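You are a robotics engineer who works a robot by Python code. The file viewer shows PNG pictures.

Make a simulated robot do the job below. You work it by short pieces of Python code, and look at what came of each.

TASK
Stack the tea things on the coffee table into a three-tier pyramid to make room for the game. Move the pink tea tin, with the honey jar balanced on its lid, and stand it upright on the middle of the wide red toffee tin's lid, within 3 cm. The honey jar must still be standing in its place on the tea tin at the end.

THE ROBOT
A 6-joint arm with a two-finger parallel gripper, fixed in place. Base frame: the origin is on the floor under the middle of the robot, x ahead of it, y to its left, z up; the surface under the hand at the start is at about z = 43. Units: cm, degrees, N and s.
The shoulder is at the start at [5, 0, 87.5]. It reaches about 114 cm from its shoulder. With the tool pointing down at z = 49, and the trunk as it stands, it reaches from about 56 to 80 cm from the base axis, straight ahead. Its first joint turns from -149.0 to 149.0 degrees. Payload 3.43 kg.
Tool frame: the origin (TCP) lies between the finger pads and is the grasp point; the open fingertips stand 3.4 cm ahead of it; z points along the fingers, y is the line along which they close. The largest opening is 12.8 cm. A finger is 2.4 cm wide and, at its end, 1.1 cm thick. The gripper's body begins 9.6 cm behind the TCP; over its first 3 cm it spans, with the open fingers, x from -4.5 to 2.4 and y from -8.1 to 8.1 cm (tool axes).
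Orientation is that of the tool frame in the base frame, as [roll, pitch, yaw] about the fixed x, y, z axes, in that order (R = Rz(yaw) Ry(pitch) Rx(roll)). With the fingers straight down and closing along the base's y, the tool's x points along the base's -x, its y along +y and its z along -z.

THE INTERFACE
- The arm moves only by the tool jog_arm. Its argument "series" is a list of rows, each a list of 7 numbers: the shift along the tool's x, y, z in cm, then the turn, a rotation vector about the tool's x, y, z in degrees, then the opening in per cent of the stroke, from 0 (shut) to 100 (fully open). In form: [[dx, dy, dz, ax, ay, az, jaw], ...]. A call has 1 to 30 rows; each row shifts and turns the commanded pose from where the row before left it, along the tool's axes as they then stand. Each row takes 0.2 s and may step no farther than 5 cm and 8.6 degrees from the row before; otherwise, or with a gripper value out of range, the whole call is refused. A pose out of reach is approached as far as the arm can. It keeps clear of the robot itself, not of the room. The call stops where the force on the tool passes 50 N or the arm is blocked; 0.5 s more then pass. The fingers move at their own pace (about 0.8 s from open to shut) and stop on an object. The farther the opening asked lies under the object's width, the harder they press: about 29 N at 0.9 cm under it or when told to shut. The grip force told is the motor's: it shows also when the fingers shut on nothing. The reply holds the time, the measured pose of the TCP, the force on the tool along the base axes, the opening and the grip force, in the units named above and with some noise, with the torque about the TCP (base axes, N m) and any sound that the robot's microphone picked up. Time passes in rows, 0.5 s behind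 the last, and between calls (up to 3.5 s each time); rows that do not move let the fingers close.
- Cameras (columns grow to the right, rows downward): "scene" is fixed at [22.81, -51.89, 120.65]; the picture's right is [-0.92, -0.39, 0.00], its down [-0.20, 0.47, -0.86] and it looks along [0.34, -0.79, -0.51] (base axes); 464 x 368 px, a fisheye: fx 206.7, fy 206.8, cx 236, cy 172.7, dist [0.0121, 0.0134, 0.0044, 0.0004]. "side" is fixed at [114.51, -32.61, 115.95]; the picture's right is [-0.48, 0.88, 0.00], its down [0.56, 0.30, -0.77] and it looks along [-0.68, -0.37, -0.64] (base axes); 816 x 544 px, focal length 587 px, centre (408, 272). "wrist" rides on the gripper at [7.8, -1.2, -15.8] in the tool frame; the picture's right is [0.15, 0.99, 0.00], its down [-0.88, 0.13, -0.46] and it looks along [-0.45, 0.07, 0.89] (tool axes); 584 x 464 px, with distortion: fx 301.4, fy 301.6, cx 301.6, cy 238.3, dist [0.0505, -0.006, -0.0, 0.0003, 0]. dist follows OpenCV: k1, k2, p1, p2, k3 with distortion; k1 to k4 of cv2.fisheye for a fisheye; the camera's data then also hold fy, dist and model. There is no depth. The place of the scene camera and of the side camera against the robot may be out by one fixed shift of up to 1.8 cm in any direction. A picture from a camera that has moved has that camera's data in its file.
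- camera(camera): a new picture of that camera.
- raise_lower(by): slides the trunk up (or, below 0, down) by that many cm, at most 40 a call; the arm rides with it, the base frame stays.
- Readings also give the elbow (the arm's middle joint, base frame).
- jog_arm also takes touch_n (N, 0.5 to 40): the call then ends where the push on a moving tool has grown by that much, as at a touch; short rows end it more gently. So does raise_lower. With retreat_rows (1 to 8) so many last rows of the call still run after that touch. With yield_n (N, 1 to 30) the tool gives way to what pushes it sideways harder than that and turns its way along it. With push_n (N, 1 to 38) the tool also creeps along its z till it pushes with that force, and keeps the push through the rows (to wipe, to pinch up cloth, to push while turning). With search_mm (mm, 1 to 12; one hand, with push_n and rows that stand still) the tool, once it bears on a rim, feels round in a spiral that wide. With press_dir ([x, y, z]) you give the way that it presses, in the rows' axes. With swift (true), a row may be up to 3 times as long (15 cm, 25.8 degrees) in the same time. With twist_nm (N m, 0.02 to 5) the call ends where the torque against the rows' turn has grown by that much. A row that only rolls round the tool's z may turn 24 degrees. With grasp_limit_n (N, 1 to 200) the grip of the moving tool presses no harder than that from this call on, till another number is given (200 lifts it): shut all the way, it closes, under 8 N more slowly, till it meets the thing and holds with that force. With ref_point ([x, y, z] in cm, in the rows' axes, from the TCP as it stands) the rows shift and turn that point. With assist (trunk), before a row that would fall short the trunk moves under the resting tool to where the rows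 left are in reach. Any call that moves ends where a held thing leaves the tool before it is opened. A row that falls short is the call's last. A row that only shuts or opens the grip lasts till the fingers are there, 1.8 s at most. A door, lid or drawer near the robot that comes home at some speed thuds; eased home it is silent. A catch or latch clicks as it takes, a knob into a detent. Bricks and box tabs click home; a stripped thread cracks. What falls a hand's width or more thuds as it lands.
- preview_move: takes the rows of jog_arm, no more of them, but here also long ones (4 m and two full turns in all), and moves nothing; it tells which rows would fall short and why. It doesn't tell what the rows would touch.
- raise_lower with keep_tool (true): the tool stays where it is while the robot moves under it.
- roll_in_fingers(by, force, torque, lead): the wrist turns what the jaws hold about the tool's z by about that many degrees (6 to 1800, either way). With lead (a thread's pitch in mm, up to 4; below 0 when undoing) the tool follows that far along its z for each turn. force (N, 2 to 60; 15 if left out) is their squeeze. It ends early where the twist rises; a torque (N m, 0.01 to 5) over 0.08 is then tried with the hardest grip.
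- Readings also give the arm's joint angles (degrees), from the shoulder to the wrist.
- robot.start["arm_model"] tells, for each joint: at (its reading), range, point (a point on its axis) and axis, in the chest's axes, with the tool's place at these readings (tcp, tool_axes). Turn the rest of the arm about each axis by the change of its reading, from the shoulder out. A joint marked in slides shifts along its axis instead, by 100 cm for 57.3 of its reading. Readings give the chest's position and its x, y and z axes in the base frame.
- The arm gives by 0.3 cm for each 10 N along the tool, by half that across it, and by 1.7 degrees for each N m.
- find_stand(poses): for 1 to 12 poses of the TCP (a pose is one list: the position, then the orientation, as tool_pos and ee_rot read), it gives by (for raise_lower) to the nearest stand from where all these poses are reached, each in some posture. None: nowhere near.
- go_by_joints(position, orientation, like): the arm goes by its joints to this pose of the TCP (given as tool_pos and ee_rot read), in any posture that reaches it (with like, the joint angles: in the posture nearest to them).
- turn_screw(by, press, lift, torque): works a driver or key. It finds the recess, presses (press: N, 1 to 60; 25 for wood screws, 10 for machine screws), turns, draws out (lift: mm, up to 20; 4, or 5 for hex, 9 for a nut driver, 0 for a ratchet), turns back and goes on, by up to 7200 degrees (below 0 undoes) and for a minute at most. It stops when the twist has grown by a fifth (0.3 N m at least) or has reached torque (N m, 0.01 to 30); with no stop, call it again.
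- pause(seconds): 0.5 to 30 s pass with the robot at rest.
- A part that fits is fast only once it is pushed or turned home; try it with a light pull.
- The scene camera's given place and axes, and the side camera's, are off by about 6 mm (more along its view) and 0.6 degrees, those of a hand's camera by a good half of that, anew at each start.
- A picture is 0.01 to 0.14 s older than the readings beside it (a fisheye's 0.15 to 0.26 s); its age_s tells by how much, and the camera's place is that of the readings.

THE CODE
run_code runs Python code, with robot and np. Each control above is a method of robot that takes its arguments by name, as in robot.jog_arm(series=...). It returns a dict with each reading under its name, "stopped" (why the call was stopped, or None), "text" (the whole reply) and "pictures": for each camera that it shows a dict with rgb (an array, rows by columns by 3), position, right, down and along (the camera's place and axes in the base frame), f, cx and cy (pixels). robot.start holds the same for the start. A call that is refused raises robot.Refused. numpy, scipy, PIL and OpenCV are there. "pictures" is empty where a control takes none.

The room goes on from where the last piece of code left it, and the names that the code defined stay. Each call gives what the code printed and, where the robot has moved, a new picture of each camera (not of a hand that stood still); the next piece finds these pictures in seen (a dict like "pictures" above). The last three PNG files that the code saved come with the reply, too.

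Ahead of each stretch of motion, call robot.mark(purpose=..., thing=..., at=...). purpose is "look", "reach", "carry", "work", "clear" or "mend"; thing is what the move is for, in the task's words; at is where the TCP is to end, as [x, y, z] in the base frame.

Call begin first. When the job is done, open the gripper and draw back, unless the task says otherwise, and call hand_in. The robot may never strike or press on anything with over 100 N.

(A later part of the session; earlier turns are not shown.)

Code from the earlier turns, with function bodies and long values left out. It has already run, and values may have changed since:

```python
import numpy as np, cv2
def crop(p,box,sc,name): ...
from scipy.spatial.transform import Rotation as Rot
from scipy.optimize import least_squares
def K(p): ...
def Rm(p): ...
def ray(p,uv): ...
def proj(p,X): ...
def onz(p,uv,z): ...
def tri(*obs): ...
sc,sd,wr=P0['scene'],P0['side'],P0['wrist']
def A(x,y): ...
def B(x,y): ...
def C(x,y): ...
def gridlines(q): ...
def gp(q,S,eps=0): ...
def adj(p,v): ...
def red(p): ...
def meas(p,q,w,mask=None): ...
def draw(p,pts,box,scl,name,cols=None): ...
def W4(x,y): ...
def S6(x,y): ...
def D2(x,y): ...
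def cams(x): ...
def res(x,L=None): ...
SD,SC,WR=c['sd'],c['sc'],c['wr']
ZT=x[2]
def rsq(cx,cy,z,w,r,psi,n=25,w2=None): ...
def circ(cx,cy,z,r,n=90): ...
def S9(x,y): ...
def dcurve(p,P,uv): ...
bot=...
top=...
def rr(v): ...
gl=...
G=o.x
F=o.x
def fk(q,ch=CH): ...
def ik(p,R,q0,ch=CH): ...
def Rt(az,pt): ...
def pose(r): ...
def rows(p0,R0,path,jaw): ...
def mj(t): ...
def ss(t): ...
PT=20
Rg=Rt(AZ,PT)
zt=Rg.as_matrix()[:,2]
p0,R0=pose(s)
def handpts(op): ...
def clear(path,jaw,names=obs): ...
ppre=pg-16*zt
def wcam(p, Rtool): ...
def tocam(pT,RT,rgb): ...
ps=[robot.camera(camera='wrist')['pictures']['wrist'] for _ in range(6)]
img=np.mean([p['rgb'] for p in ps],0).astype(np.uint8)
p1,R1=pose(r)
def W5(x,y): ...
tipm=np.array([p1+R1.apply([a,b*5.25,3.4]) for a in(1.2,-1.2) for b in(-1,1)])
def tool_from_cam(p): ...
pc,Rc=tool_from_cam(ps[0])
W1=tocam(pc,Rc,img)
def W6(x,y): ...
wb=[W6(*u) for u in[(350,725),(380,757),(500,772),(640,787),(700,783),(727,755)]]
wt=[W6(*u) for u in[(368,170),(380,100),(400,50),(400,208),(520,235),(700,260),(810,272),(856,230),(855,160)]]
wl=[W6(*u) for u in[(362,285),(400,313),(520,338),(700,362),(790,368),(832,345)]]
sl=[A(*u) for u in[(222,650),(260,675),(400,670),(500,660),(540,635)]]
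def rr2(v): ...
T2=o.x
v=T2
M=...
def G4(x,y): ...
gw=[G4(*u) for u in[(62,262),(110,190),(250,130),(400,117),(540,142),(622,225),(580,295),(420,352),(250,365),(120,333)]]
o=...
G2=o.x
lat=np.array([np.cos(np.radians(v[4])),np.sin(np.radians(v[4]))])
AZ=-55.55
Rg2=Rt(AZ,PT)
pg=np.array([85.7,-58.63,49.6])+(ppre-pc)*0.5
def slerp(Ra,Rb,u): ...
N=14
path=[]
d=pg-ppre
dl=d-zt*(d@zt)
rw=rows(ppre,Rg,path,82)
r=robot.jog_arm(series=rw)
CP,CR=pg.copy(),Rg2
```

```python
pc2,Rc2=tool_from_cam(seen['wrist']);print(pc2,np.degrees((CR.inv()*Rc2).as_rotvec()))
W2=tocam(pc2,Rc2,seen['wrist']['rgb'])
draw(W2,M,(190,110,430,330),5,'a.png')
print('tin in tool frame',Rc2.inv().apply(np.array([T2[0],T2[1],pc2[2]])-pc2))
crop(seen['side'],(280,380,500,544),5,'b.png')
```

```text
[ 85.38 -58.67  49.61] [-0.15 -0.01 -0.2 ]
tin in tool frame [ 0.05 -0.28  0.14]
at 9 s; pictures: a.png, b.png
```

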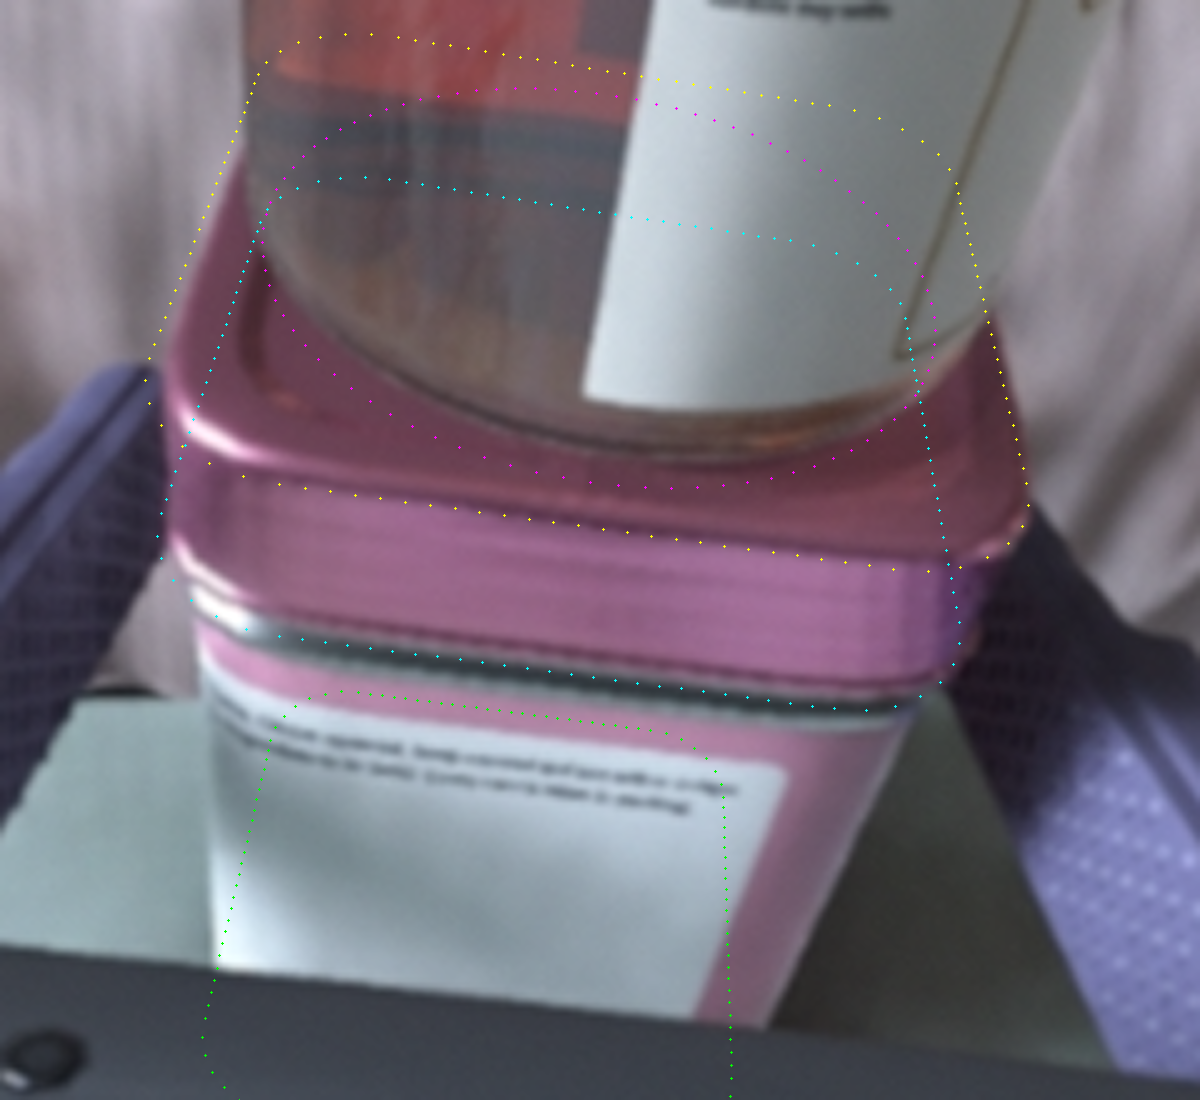

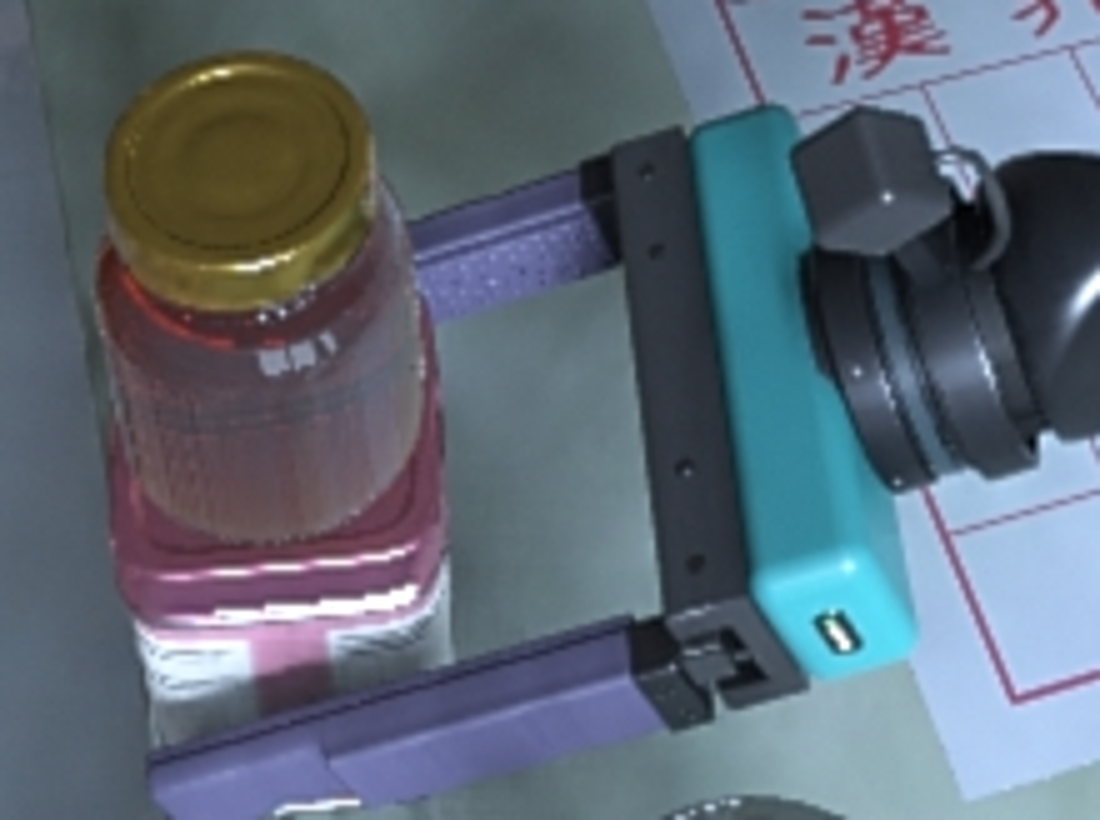

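```python
hdir=np.array([np.cos(np.radians(AZ)),np.sin(np.radians(AZ)),0])
tgt=CP+CR.apply([0,-0.17,0])+0.15*hdir
jw=[75,69,64,61.2,58.4,55.6,52.8,49,40]
path=[(CP+(tgt-CP)*min(1,(k+1)/3),CR) for k in range(len(jw))]
robot.mark(purpose='reach',thing='pink tea tin',at=[float(v) for v in tgt])
r=robot.jog_arm(series=rows(CP,CR,path,jw));print(r['text']);CP=tgt
crop_=lambda: None
```

```text
time_s: 11.9
tool_pos: [85.68, -58.78, 49.78]
ee_rot: [179.9, -70.1, -55.3]
wrist_force: [0.3, -0.9, 2.7]
mean force: [-1.03, -0.18, 1.34]
torque: [0.04, -0.02, 0.0]
opening: 7.33
grasp_force: 28.3
joint angles: [30.3, 69.5, 0.0, 18.2, -86.7, -23.8, -84.5]
elbow: [64.65, -34.99, 61.68]
joints allow a turn about the tool's z of: [250.0, -90.0]
trunk travel left (down, up): [-35.0, 36.0]
chest position: [-0.06, 0.1, 87.43]
chest axes: [[1.0, 0.0001, 0.0003], [-0.0001, 1.0, -0.0001], [-0.0003, 0.0001, 1.0]]
at 12 s; pictures: scene, wrist, side
```

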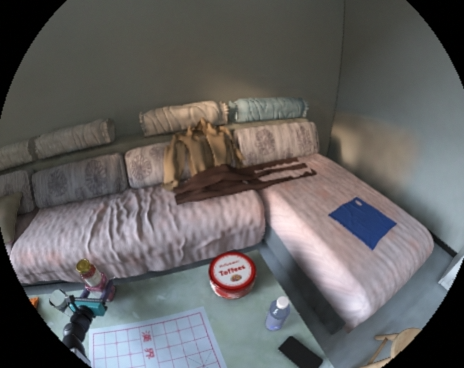

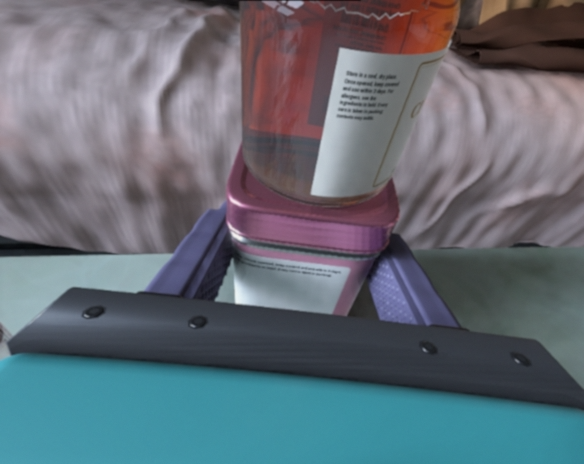

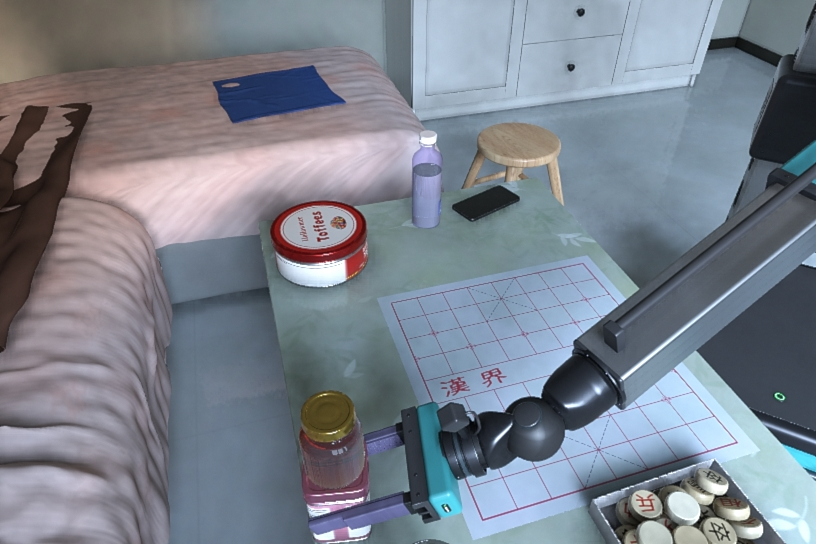

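```python
img_grip=seen['wrist']['rgb'].copy()
N=9;tgt=CP+[0,0,3.5]
path=[(CP+(tgt-CP)*mj(k/N),CR) for k in range(1,N+1)]
robot.mark(purpose='carry',thing='pink tea tin with the honey jar',at=[float(v) for v in tgt])
r=robot.jog_arm(series=rows(CP,CR,path,40));print(r['text']);CP=tgt
im=robot.camera(camera='wrist')['pictures']['wrist']['rgb']
def shift(a,b,box):
    x0,y0,x1,y1=box;ga=cv2.cvtColor(a,cv2.COLOR_RGB2GRAY).astype(np.float32);gb=cv2.cvtColor(b,cv2.COLOR_RGB2GRAY).astype(np.float32)
    m=cv2.matchTemplate(gb[y0-20:y1+20,x0-20:x1+20],ga[y0:y1,x0:x1],cv2.TM_CCOEFF_NORMED);k=np.unravel_index(m.argmax(),m.shape);return k[1]-20,k[0]-20,round(float(m.max()),2)
print('jar label',shift(img_grip,im,(325,40,420,130)),'tin',shift(img_grip,im,(245,225,365,290)))
```

```text
time_s: 14.6
tool_pos: [85.82, -58.81, 53.23]
ee_rot: [179.8, -70.1, -55.3]
wrist_force: [-0.6, 0.5, -7.3]
torque: [-0.01, -0.04, 0.01]
opening: 7.33
grasp_force: 29.6
joint angles: [30.3, 71.8, 0.0, 17.6, -81.5, -24.0, -90.1]
elbow: [64.52, -35.0, 64.76]
joints allow a turn about the tool's z of: [260.0, -80.0]
trunk travel left (down, up): [-35.0, 36.0]
chest position: [0.03, -0.14, 87.53]
chest axes: [[1.0, 0.0001, -0.0006], [-0.0001, 1.0, 0.0004], [0.0006, -0.0004, 1.0]]
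jar label (np.int64(0), np.int64(0), 1.0) tin (np.int64(0), np.int64(0), 0.99)
at 15 s; pictures: scene, wrist, side
```

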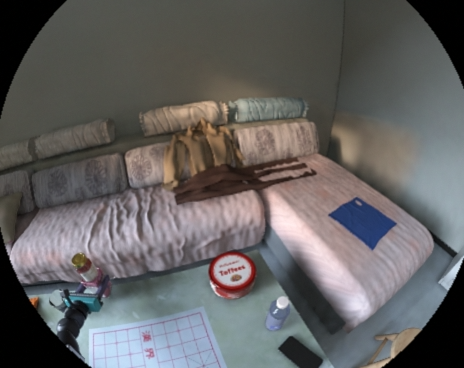

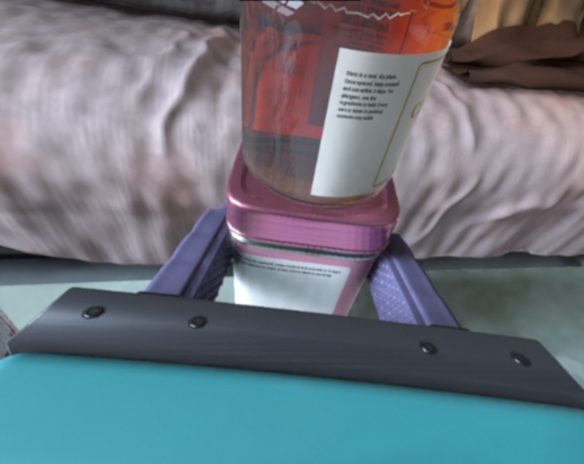

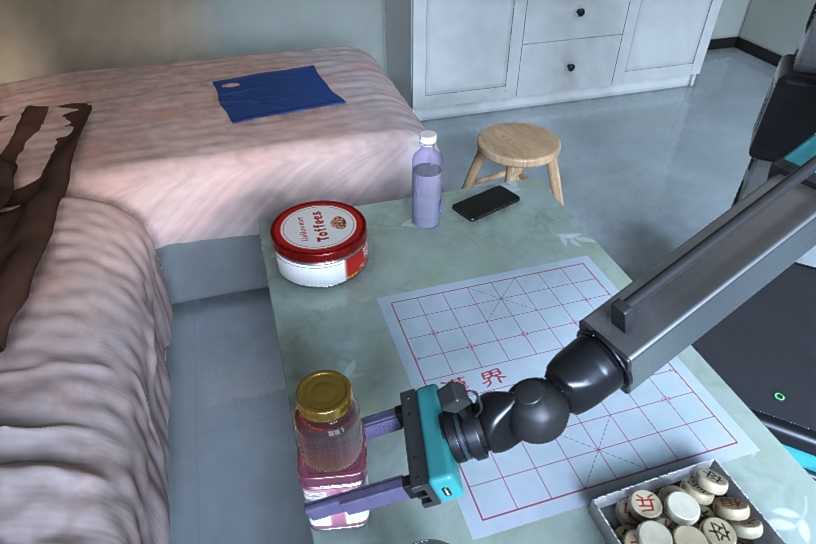

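```python
N=30;tgt=np.array([42.6,-91.8,60.3]);AZ2=-83.5
path=[]
for k in range(1,N+1):
    t=k/N;u=.5*mj(t)+.5*ss(t);p=CP+(tgt-CP)*u;p[2]=CP[2]+(tgt[2]-CP[2])*ss(t/.6)
    path.append((p,Rt(AZ+(AZ2-AZ)*u,PT)))
q=np.array(r['joint angles']);Q=[]
for p,R in path: q=ik(p,R,q);Q.append(q)
Q=np.array(Q);print(Q[::5],np.abs(np.diff(Q,axis=0)).max(0))
cl=clear(path,57,['glass','bottle','toffee']);print(cl)
print('bottom over toffee rim when near:',min(p[2]-6.45-50.9 for p,R in path if np.hypot(p[0]-42.4,p[1]+91.8)<16))
rw=rows(CP,CR,path,40);pv=robot.preview_move(series=rw);print(pv['text'])
if cl['bottle']>4 and 'every row' in pv['text'] and np.abs(np.diff(Q,axis=0)).max()<4:
    robot.mark(purpose='carry',thing='pink tea tin with the honey jar',at=[float(v) for v in tgt])
    r=robot.jog_arm(series=rw);print(r['text']);CP,CR=path[-1]
    im=robot.camera(camera='wrist')['pictures']['wrist']['rgb']
    print('jar label',shift(img_grip,im,(325,40,420,130)),'tin',shift(img_grip,im,(245,225,365,290)))
```

```text
[[  30.36   71.85    0.     17.63  -81.47  -23.9   -90.15]
 [  32.72   72.79    0.     16.68  -79.37  -23.91  -92.5 ]
 [  39.1    74.33    0.     14.99  -75.81  -23.56  -96.61]
 [  48.24   75.66    0.     14.07  -72.24  -22.53 -100.91]
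 [  56.85   76.03    0.     14.63  -70.58  -21.26 -103.1 ]
 [  61.97   76.32    0.     15.54  -69.39  -20.66 -104.56]] [1.91 0.32 0.   0.35 0.77 0.28 0.92]
{'glass': 1.7, 'bottle': 8.7, 'toffee': 7.1}
bottom over toffee rim when near: 2.9499999999999957
every row is in reach
time_s: 21.3
tool_pos: [42.53, -91.84, 60.4]
ee_rot: [-179.5, -69.9, -83.8]
wrist_force: [-0.9, -0.3, -7.9]
torque: [0.04, 0.03, -0.01]
opening: 7.33
grasp_force: 28.3
joint angles: [63.2, 76.4, 0.0, 15.7, -68.5, -20.2, -105.5]
elbow: [35.43, -60.26, 71.14]
joints allow a turn about the tool's z of: [280.0, -70.0]
trunk travel left (down, up): [-35.0, 36.0]
chest position: [0.0, -0.16, 87.53]
chest axes: [[1.0, 0.0, -0.0002], [0.0, 1.0, 0.0007], [0.0002, -0.0007, 1.0]]
jar label (np.int64(0), np.int64(0), 0.87) tin (np.int64(1), np.int64(0), 0.73)
at 21 s; pictures: scene, wrist, side
```

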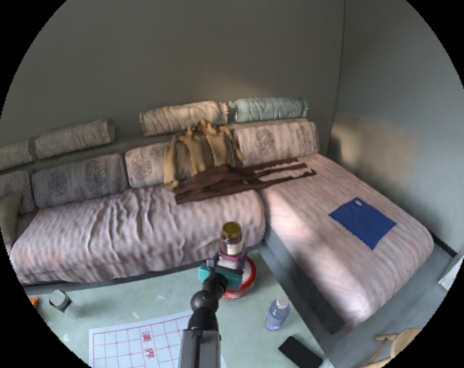

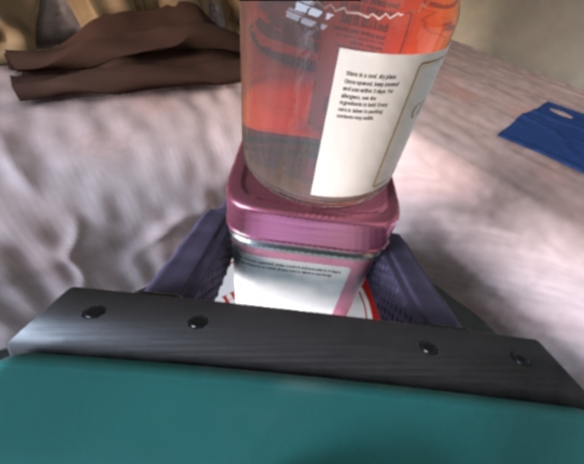

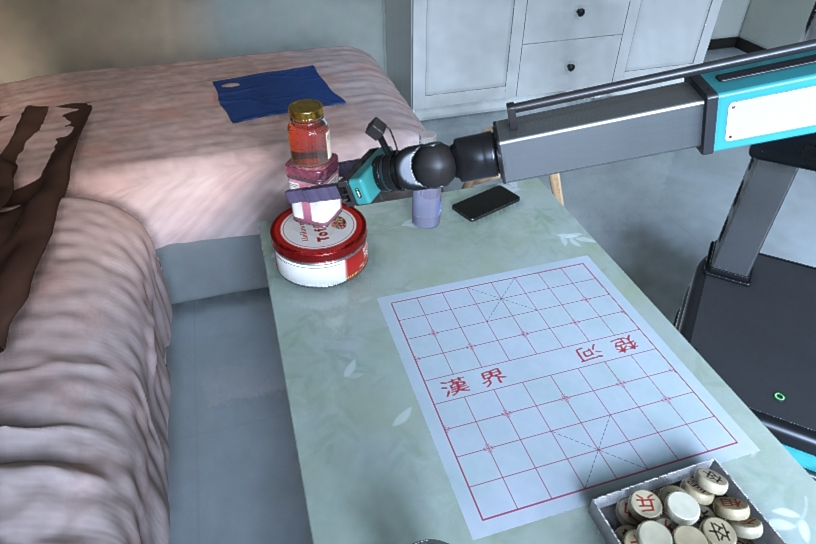

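```python
SD2=dict(SD);SD2['rgb']=robot.camera(camera='side')['pictures']['side']['rgb']
SC2=dict(SC);SC2['rgb']=robot.camera(camera='scene')['pictures']['scene']['rgb']
def model(c,zb,psi): return [rsq(c[0],c[1],zb,3.65,1.2,psi),rsq(c[0],c[1],zb+11.15,3.73,1.3,psi),circ(c[0],c[1],zb+21.15,2.7),circ(*F)]
M=model(F,60.3-6.4,6.5)
draw(SD2,M,(255,90,395,290),6,'a.png');draw(SC2,M,(190,210,275,305),11,'b.png')
```

```text
at 21 s; pictures: a.png, b.png
```

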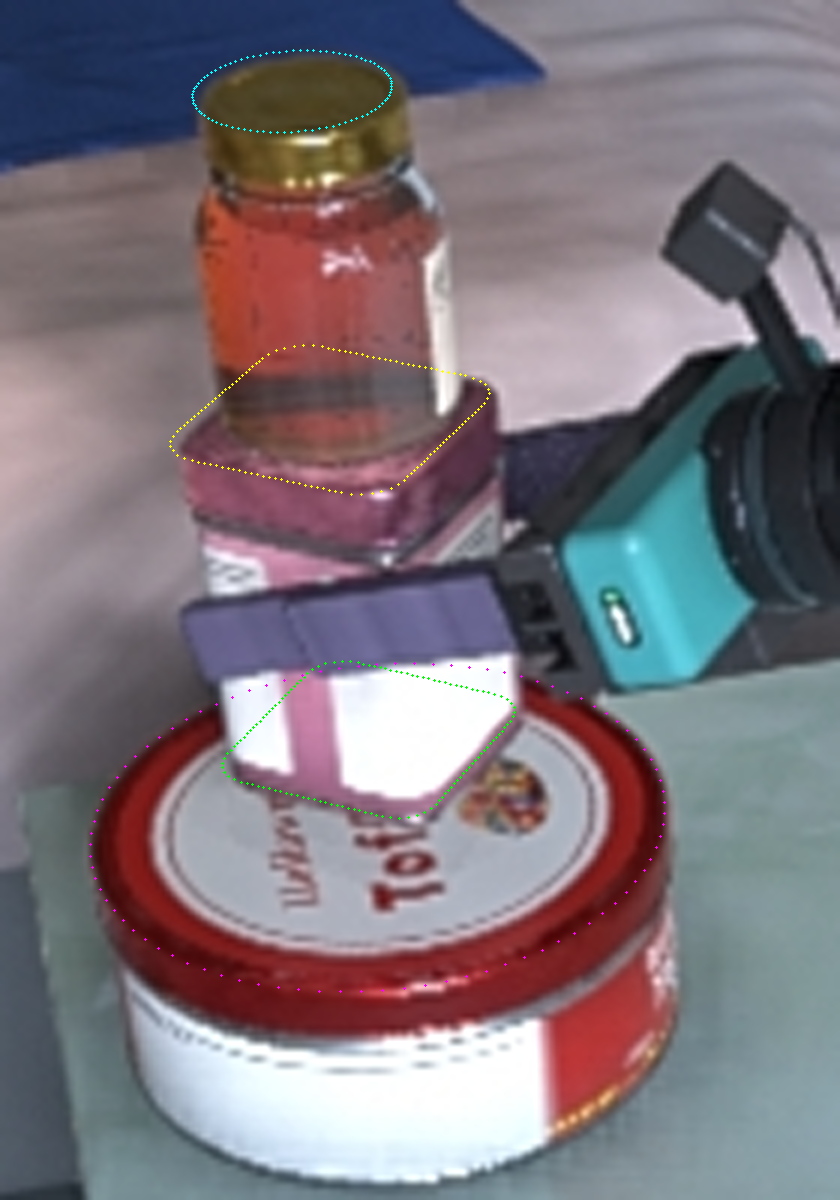

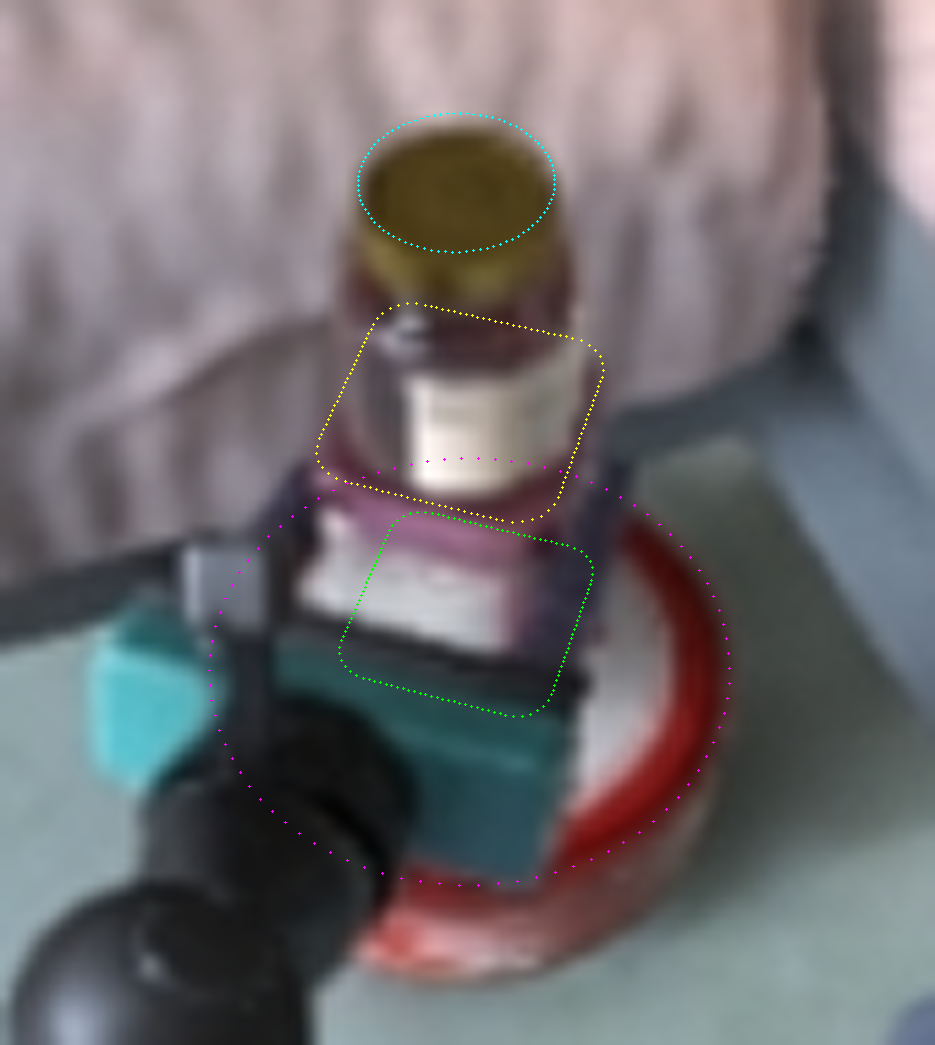

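```python
dz=[.08,.22,.36,.45,.45,.36,.24,.15,.11]+[.08]*17
z=np.cumsum(dz);path=[(CP+np.array([0,-0.2*min(1,zz/2),-zz]),CR) for zz in z]
robot.mark(purpose='carry',thing='pink tea tin with the honey jar',at=[42.6,-92.0,57.1])
r=robot.jog_arm(series=rows(CP,CR,path,40),touch_n=4);print(r['stopped']);print(r['text'])
im=robot.camera(camera='wrist')['pictures']['wrist']['rgb']
print('jar label',shift(img_grip,im,(325,40,420,130)),'tin',shift(img_grip,im,(245,225,365,290)))
```

```text
stopped in row 14: the force on the tool changed by as much as was asked; the commanded pose now lies on the row's line, as far along as the tool got
time_s: 24.7
tool_pos: [42.48, -91.86, 57.74]
ee_rot: [-179.5, -70.0, -83.6]
wrist_force: [1.3, -1.1, -6.2]
torque: [-0.07, 0.02, -0.01]
opening: 7.33
grasp_force: 29.2
joint angles: [63.2, 74.6, 0.0, 16.1, -73.6, -19.5, -100.1]
elbow: [35.41, -60.41, 68.94]
joints allow a turn about the tool's z of: [270.0, -70.0]
trunk travel left (down, up): [-35.0, 36.0]
chest position: [0.0, -0.16, 87.53]
chest axes: [[1.0, 0.0, -0.0002], [0.0, 1.0, 0.0006], [0.0002, -0.0006, 1.0]]
stopped in row 14: the force on the tool changed by as much as was asked; the commanded pose now lies on the row's line, as far along as the tool got
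jar label (np.int64(0), np.int64(0), 0.85) tin (np.int64(2), np.int64(0), 0.75)
at 25 s; pictures: scene, wrist, side
```

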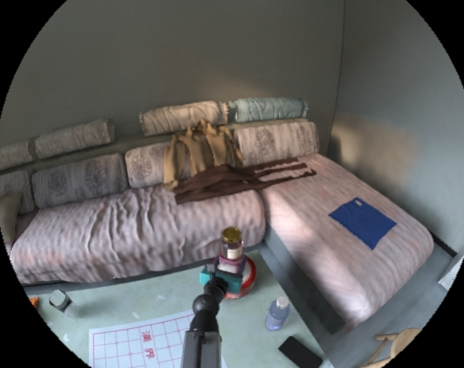

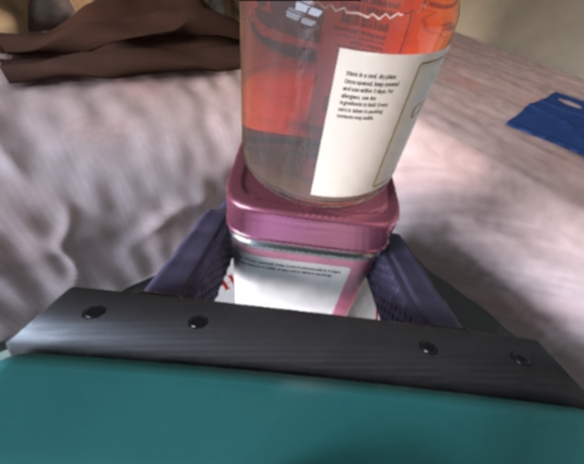

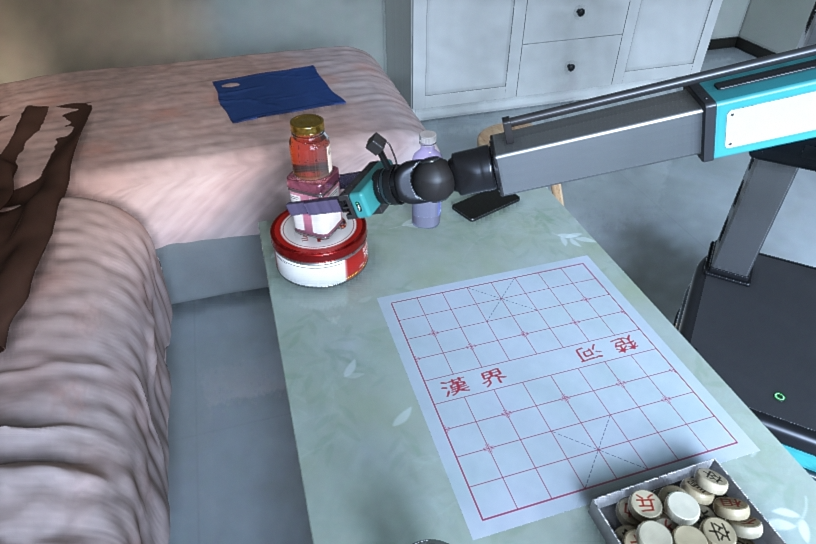

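```python
dn=CR.inv().apply([0,0,-0.05])
robot.mark(purpose='carry',thing='pink tea tin with the honey jar',at=[42.5,-91.9,57.55])
r=robot.jog_arm(series=[[*map(float,dn),0,0,0,40]]*3+[[0,0,0,0,0,0,40]]*4);print(r['text'])
SD2['rgb']=robot.camera(camera='side')['pictures']['side']['rgb']
draw(SD2,model(F,50.9,6.5),(255,90,395,290),6,'a.png')
```

```text
time_s: 26.1
tool_pos: [42.46, -91.84, 57.73]
ee_rot: [179.8, -70.0, -83.5]
wrist_force: [-0.7, -1.4, -3.0]
mean force: [0.52, -1.28, -3.46]
torque: [-0.06, 0.05, 0.02]
opening: 7.33
grasp_force: 28.9
joint angles: [63.1, 74.5, 0.0, 16.1, -74.1, -20.1, -99.6]
elbow: [35.89, -60.58, 68.63]
joints allow a turn about the tool's z of: [270.0, -70.0]
trunk travel left (down, up): [-35.0, 36.0]
chest position: [-0.01, -0.14, 87.54]
chest axes: [[1.0, 0.0, 0.0], [0.0, 1.0, 0.0004], [0.0, -0.0004, 1.0]]
at 26 s; pictures: scene, wrist, side, a.png
```

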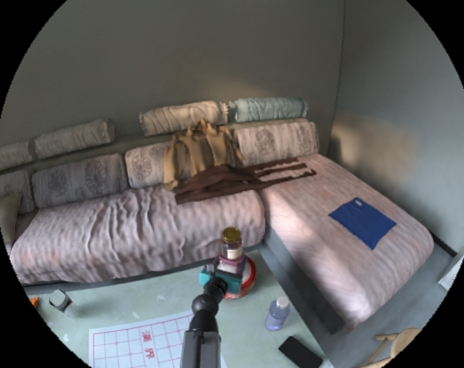

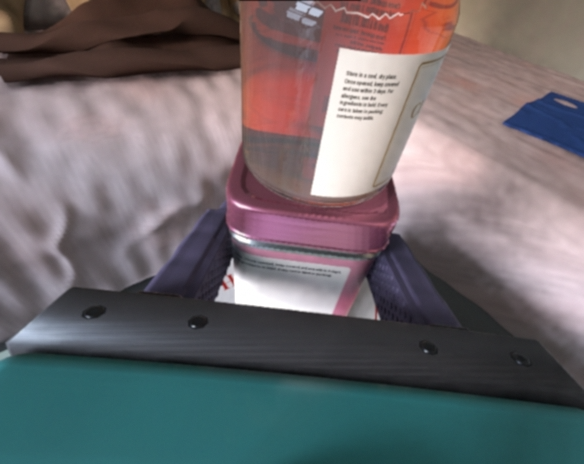

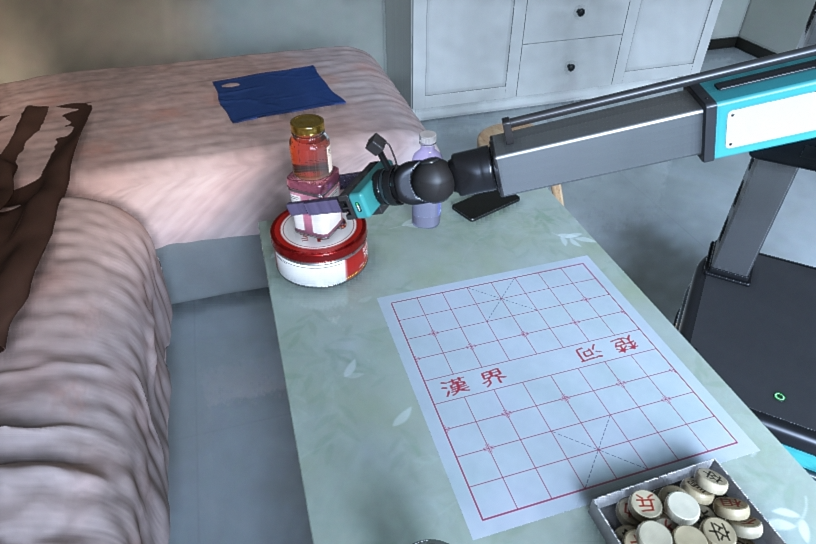

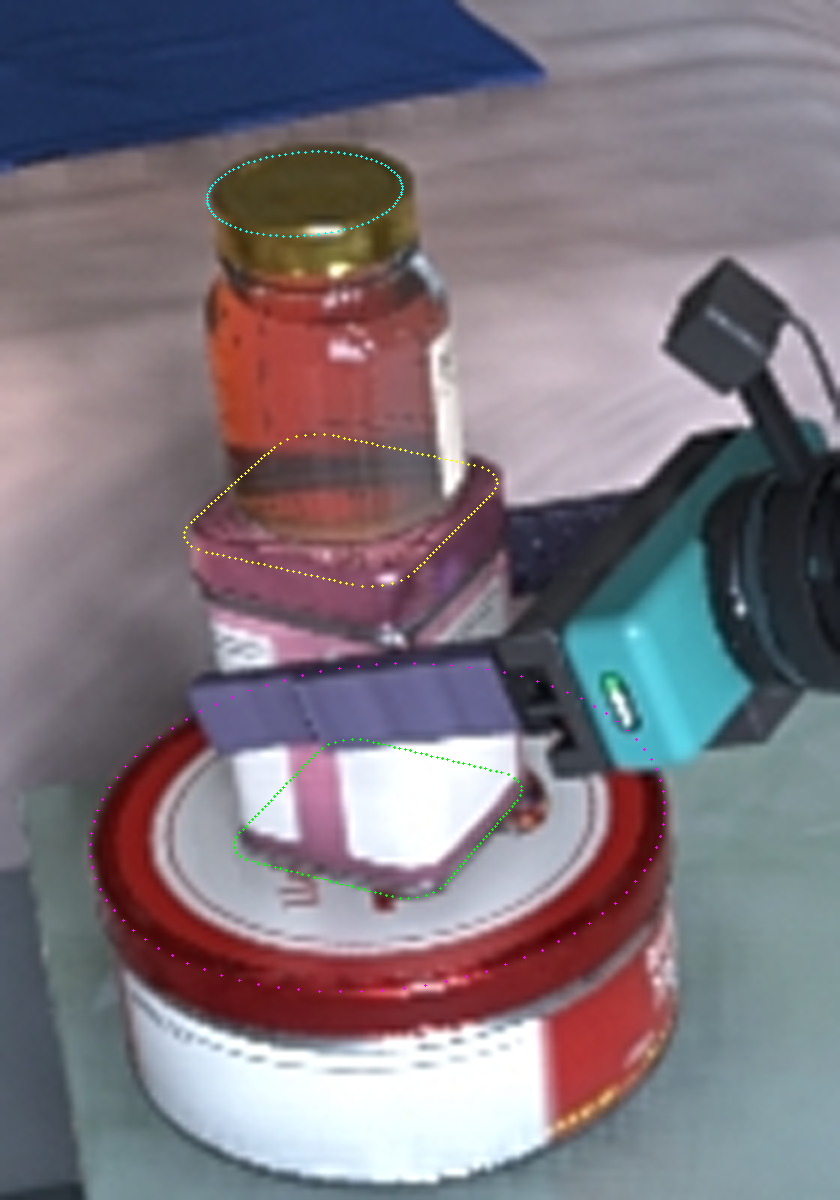

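```python
rw=[[*map(float,dn),0,0,0,40]]*3+[[0,0,0,0,0,0,j] for j in(50,53,56,59,62,68,76,84)]
robot.mark(purpose='clear',thing='pink tea tin with the honey jar',at=[42.5,-91.9,57.6])
r=robot.jog_arm(series=rw);print(r['text'])
im=robot.camera(camera='wrist')['pictures']['wrist']['rgb']
print('jar label',shift(img_grip,im,(325,40,420,130)),'tin',shift(img_grip,im,(245,225,365,290)))
```

```text
time_s: 29.8
tool_pos: [42.46, -92.03, 57.39]
ee_rot: [179.9, -70.0, -83.6]
wrist_force: [-0.3, -0.2, 0.6]
mean force: [-0.27, -0.11, 0.33]
torque: [0.0, 0.01, 0.03]
opening: 10.79
grasp_force: 0.1
joint angles: [63.1, 74.4, 0.0, 16.2, -74.3, -20.1, -99.4]
elbow: [35.66, -60.43, 68.67]
joints allow a turn about the tool's z of: [270.0, -70.0]
trunk travel left (down, up): [-35.0, 36.0]
chest position: [-0.02, -0.12, 87.53]
chest axes: [[1.0, 0.0, 0.0001], [0.0, 1.0, 0.0001], [-0.0001, -0.0001, 1.0]]
jar label (np.int64(3), np.int64(-8), 0.81) tin (np.int64(1), np.int64(-2), 0.8)
at 30 s; pictures: scene, wrist, side
```

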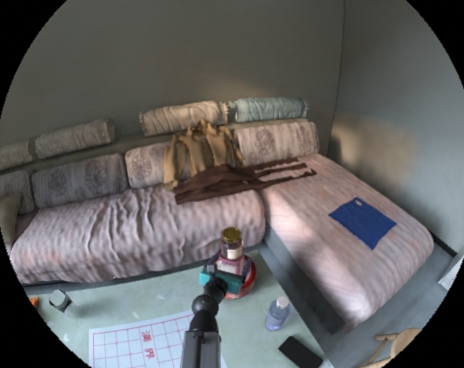

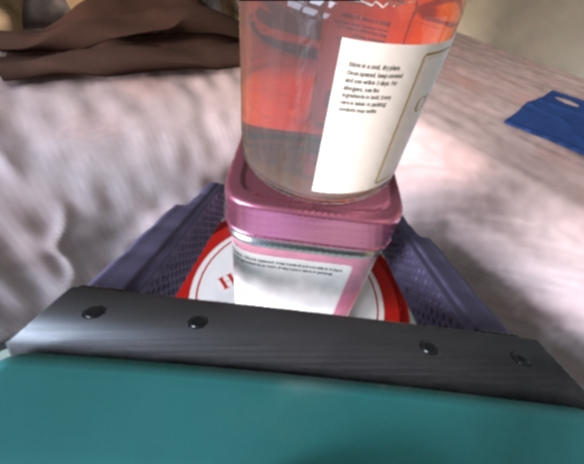

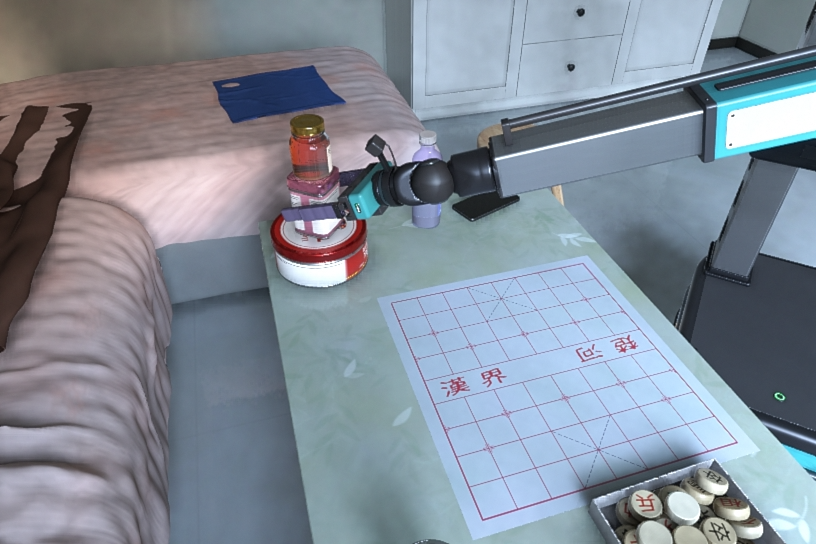

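```python
CP=np.array(r['tool_pos']);z2=CR.as_matrix()[:,2];N=14;tgt=CP-19*z2
path=[(CP+(tgt-CP)*ss(k/N),CR) for k in range(1,N+1)]
jw=[88,92,96]+[100]*(N-3)
cl=clear(path,jw,['bottle']);rw=rows(CP,CR,path,jw);pv=robot.preview_move(series=rw);print(cl,pv['text'],ik(tgt,CR,r['joint angles']))
if cl['bottle']>4 and 'every row' in pv['text']:
    robot.mark(purpose='clear',thing='pink tea tin with the honey jar',at=[float(v) for v in tgt])
    r=robot.jog_arm(series=rw);print(r['text'])
    w=robot.camera(camera='wrist')['pictures']['wrist'];W3=tocam(*tool_from_cam(w),w['rgb'])
    SD2['rgb']=robot.camera(camera='side')['pictures']['side']['rgb']
    draw(SD2,model(F,51.1,6.5),(255,90,395,290),6,'a.png');draw(W3,model(F,51.1,6.5),(150,0,460,320),3,'b.png')
    SC2['rgb']=robot.camera(camera='scene')['pictures']['scene']['rgb']
    draw(SC2,model(F,51.1,6.5)+[circ(*G),circ(21.13,-79.51,63.55,1.5)],(20,210,340,368),4,'c.png')
```

```text
{'bottle': 8.4} every row is in reach [ 57.41  76.08   0.     6.23 -72.67 -25.64 -99.58]
time_s: 33.1
tool_pos: [40.54, -74.25, 63.79]
ee_rot: [-180.0, -70.1, -83.7]
wrist_force: [-0.2, 0.8, -0.4]
torque: [0.02, 0.02, -0.05]
opening: 12.77
grasp_force: 0.0
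joint angles: [57.3, 76.0, 0.0, 6.2, -72.8, -25.9, -99.3]
elbow: [32.85, -43.09, 74.98]
joints allow a turn about the tool's z of: [270.0, -70.0]
trunk travel left (down, up): [-35.0, 36.0]
chest position: [-0.02, -0.11, 87.53]
chest axes: [[1.0, 0.0, 0.0001], [0.0, 1.0, 0.0], [-0.0001, 0.0, 1.0]]
at 33 s; pictures: scene, wrist, side, a.png, b.png, c.png
```

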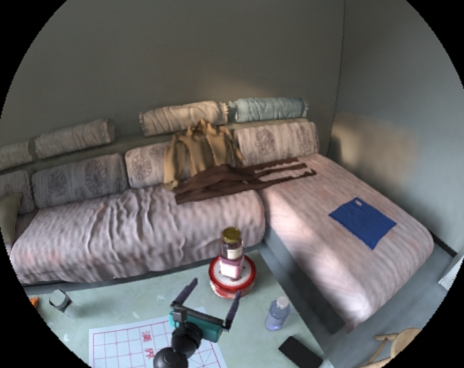

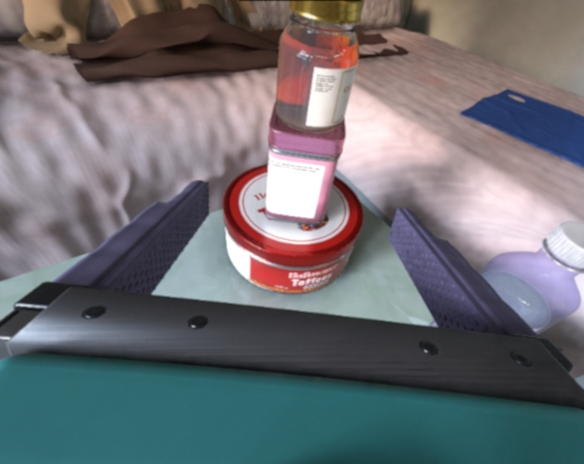

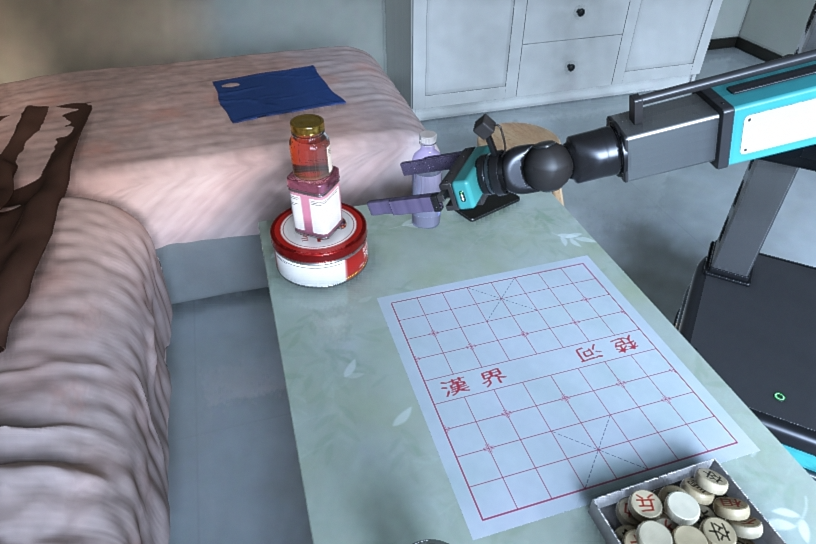

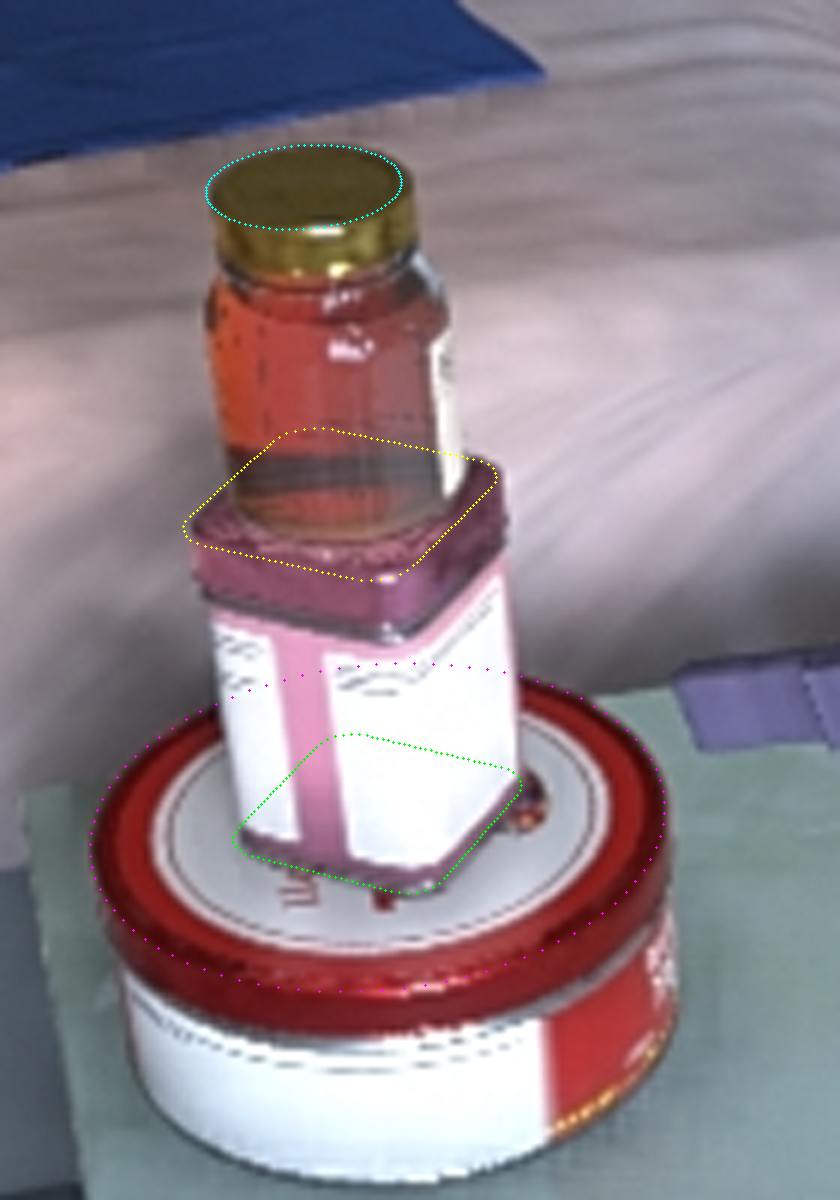

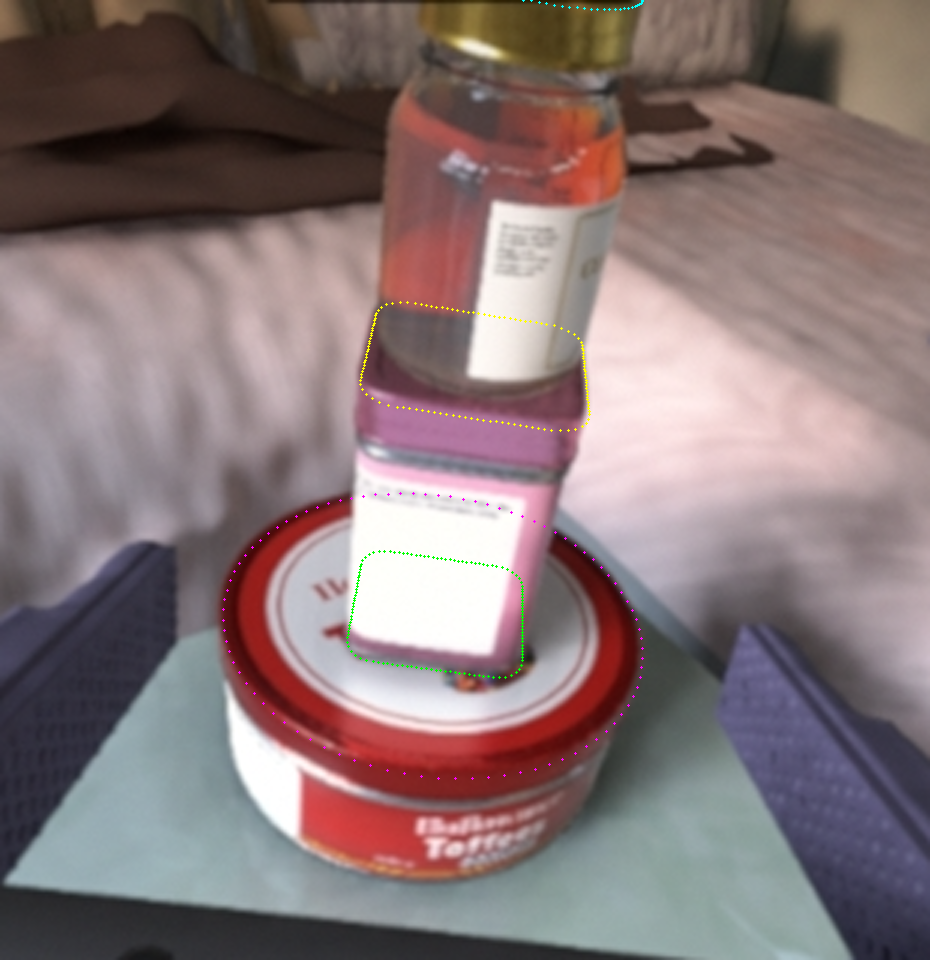

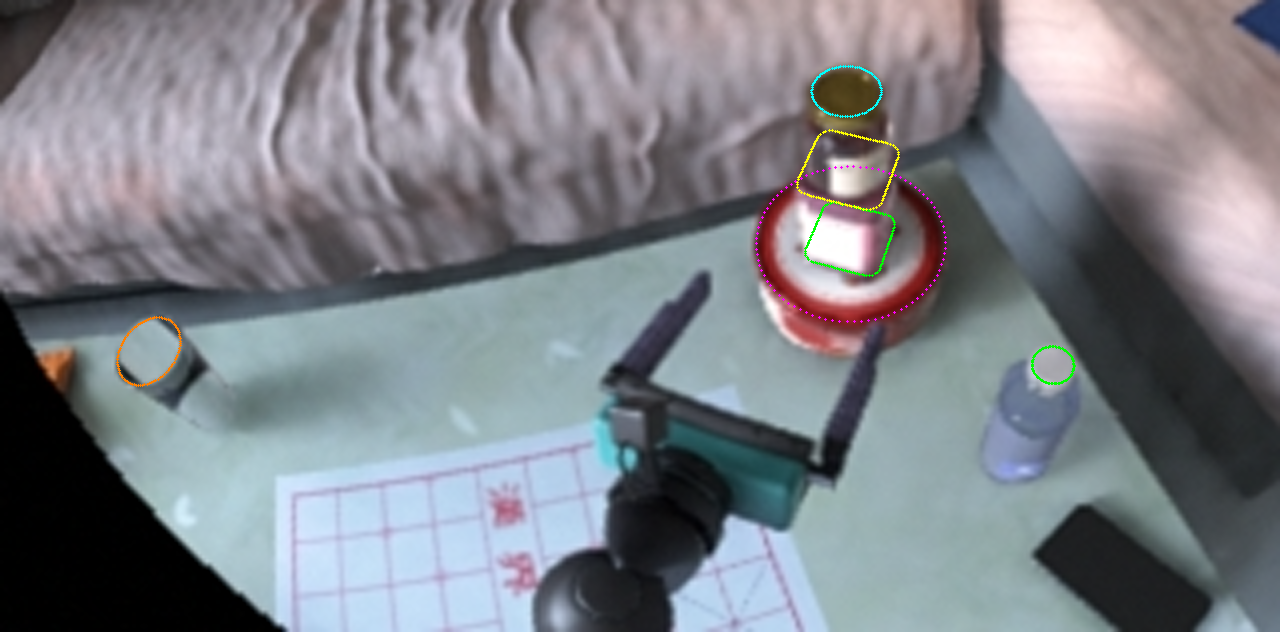

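Request:
hand_in()

```text
Handed in.
```

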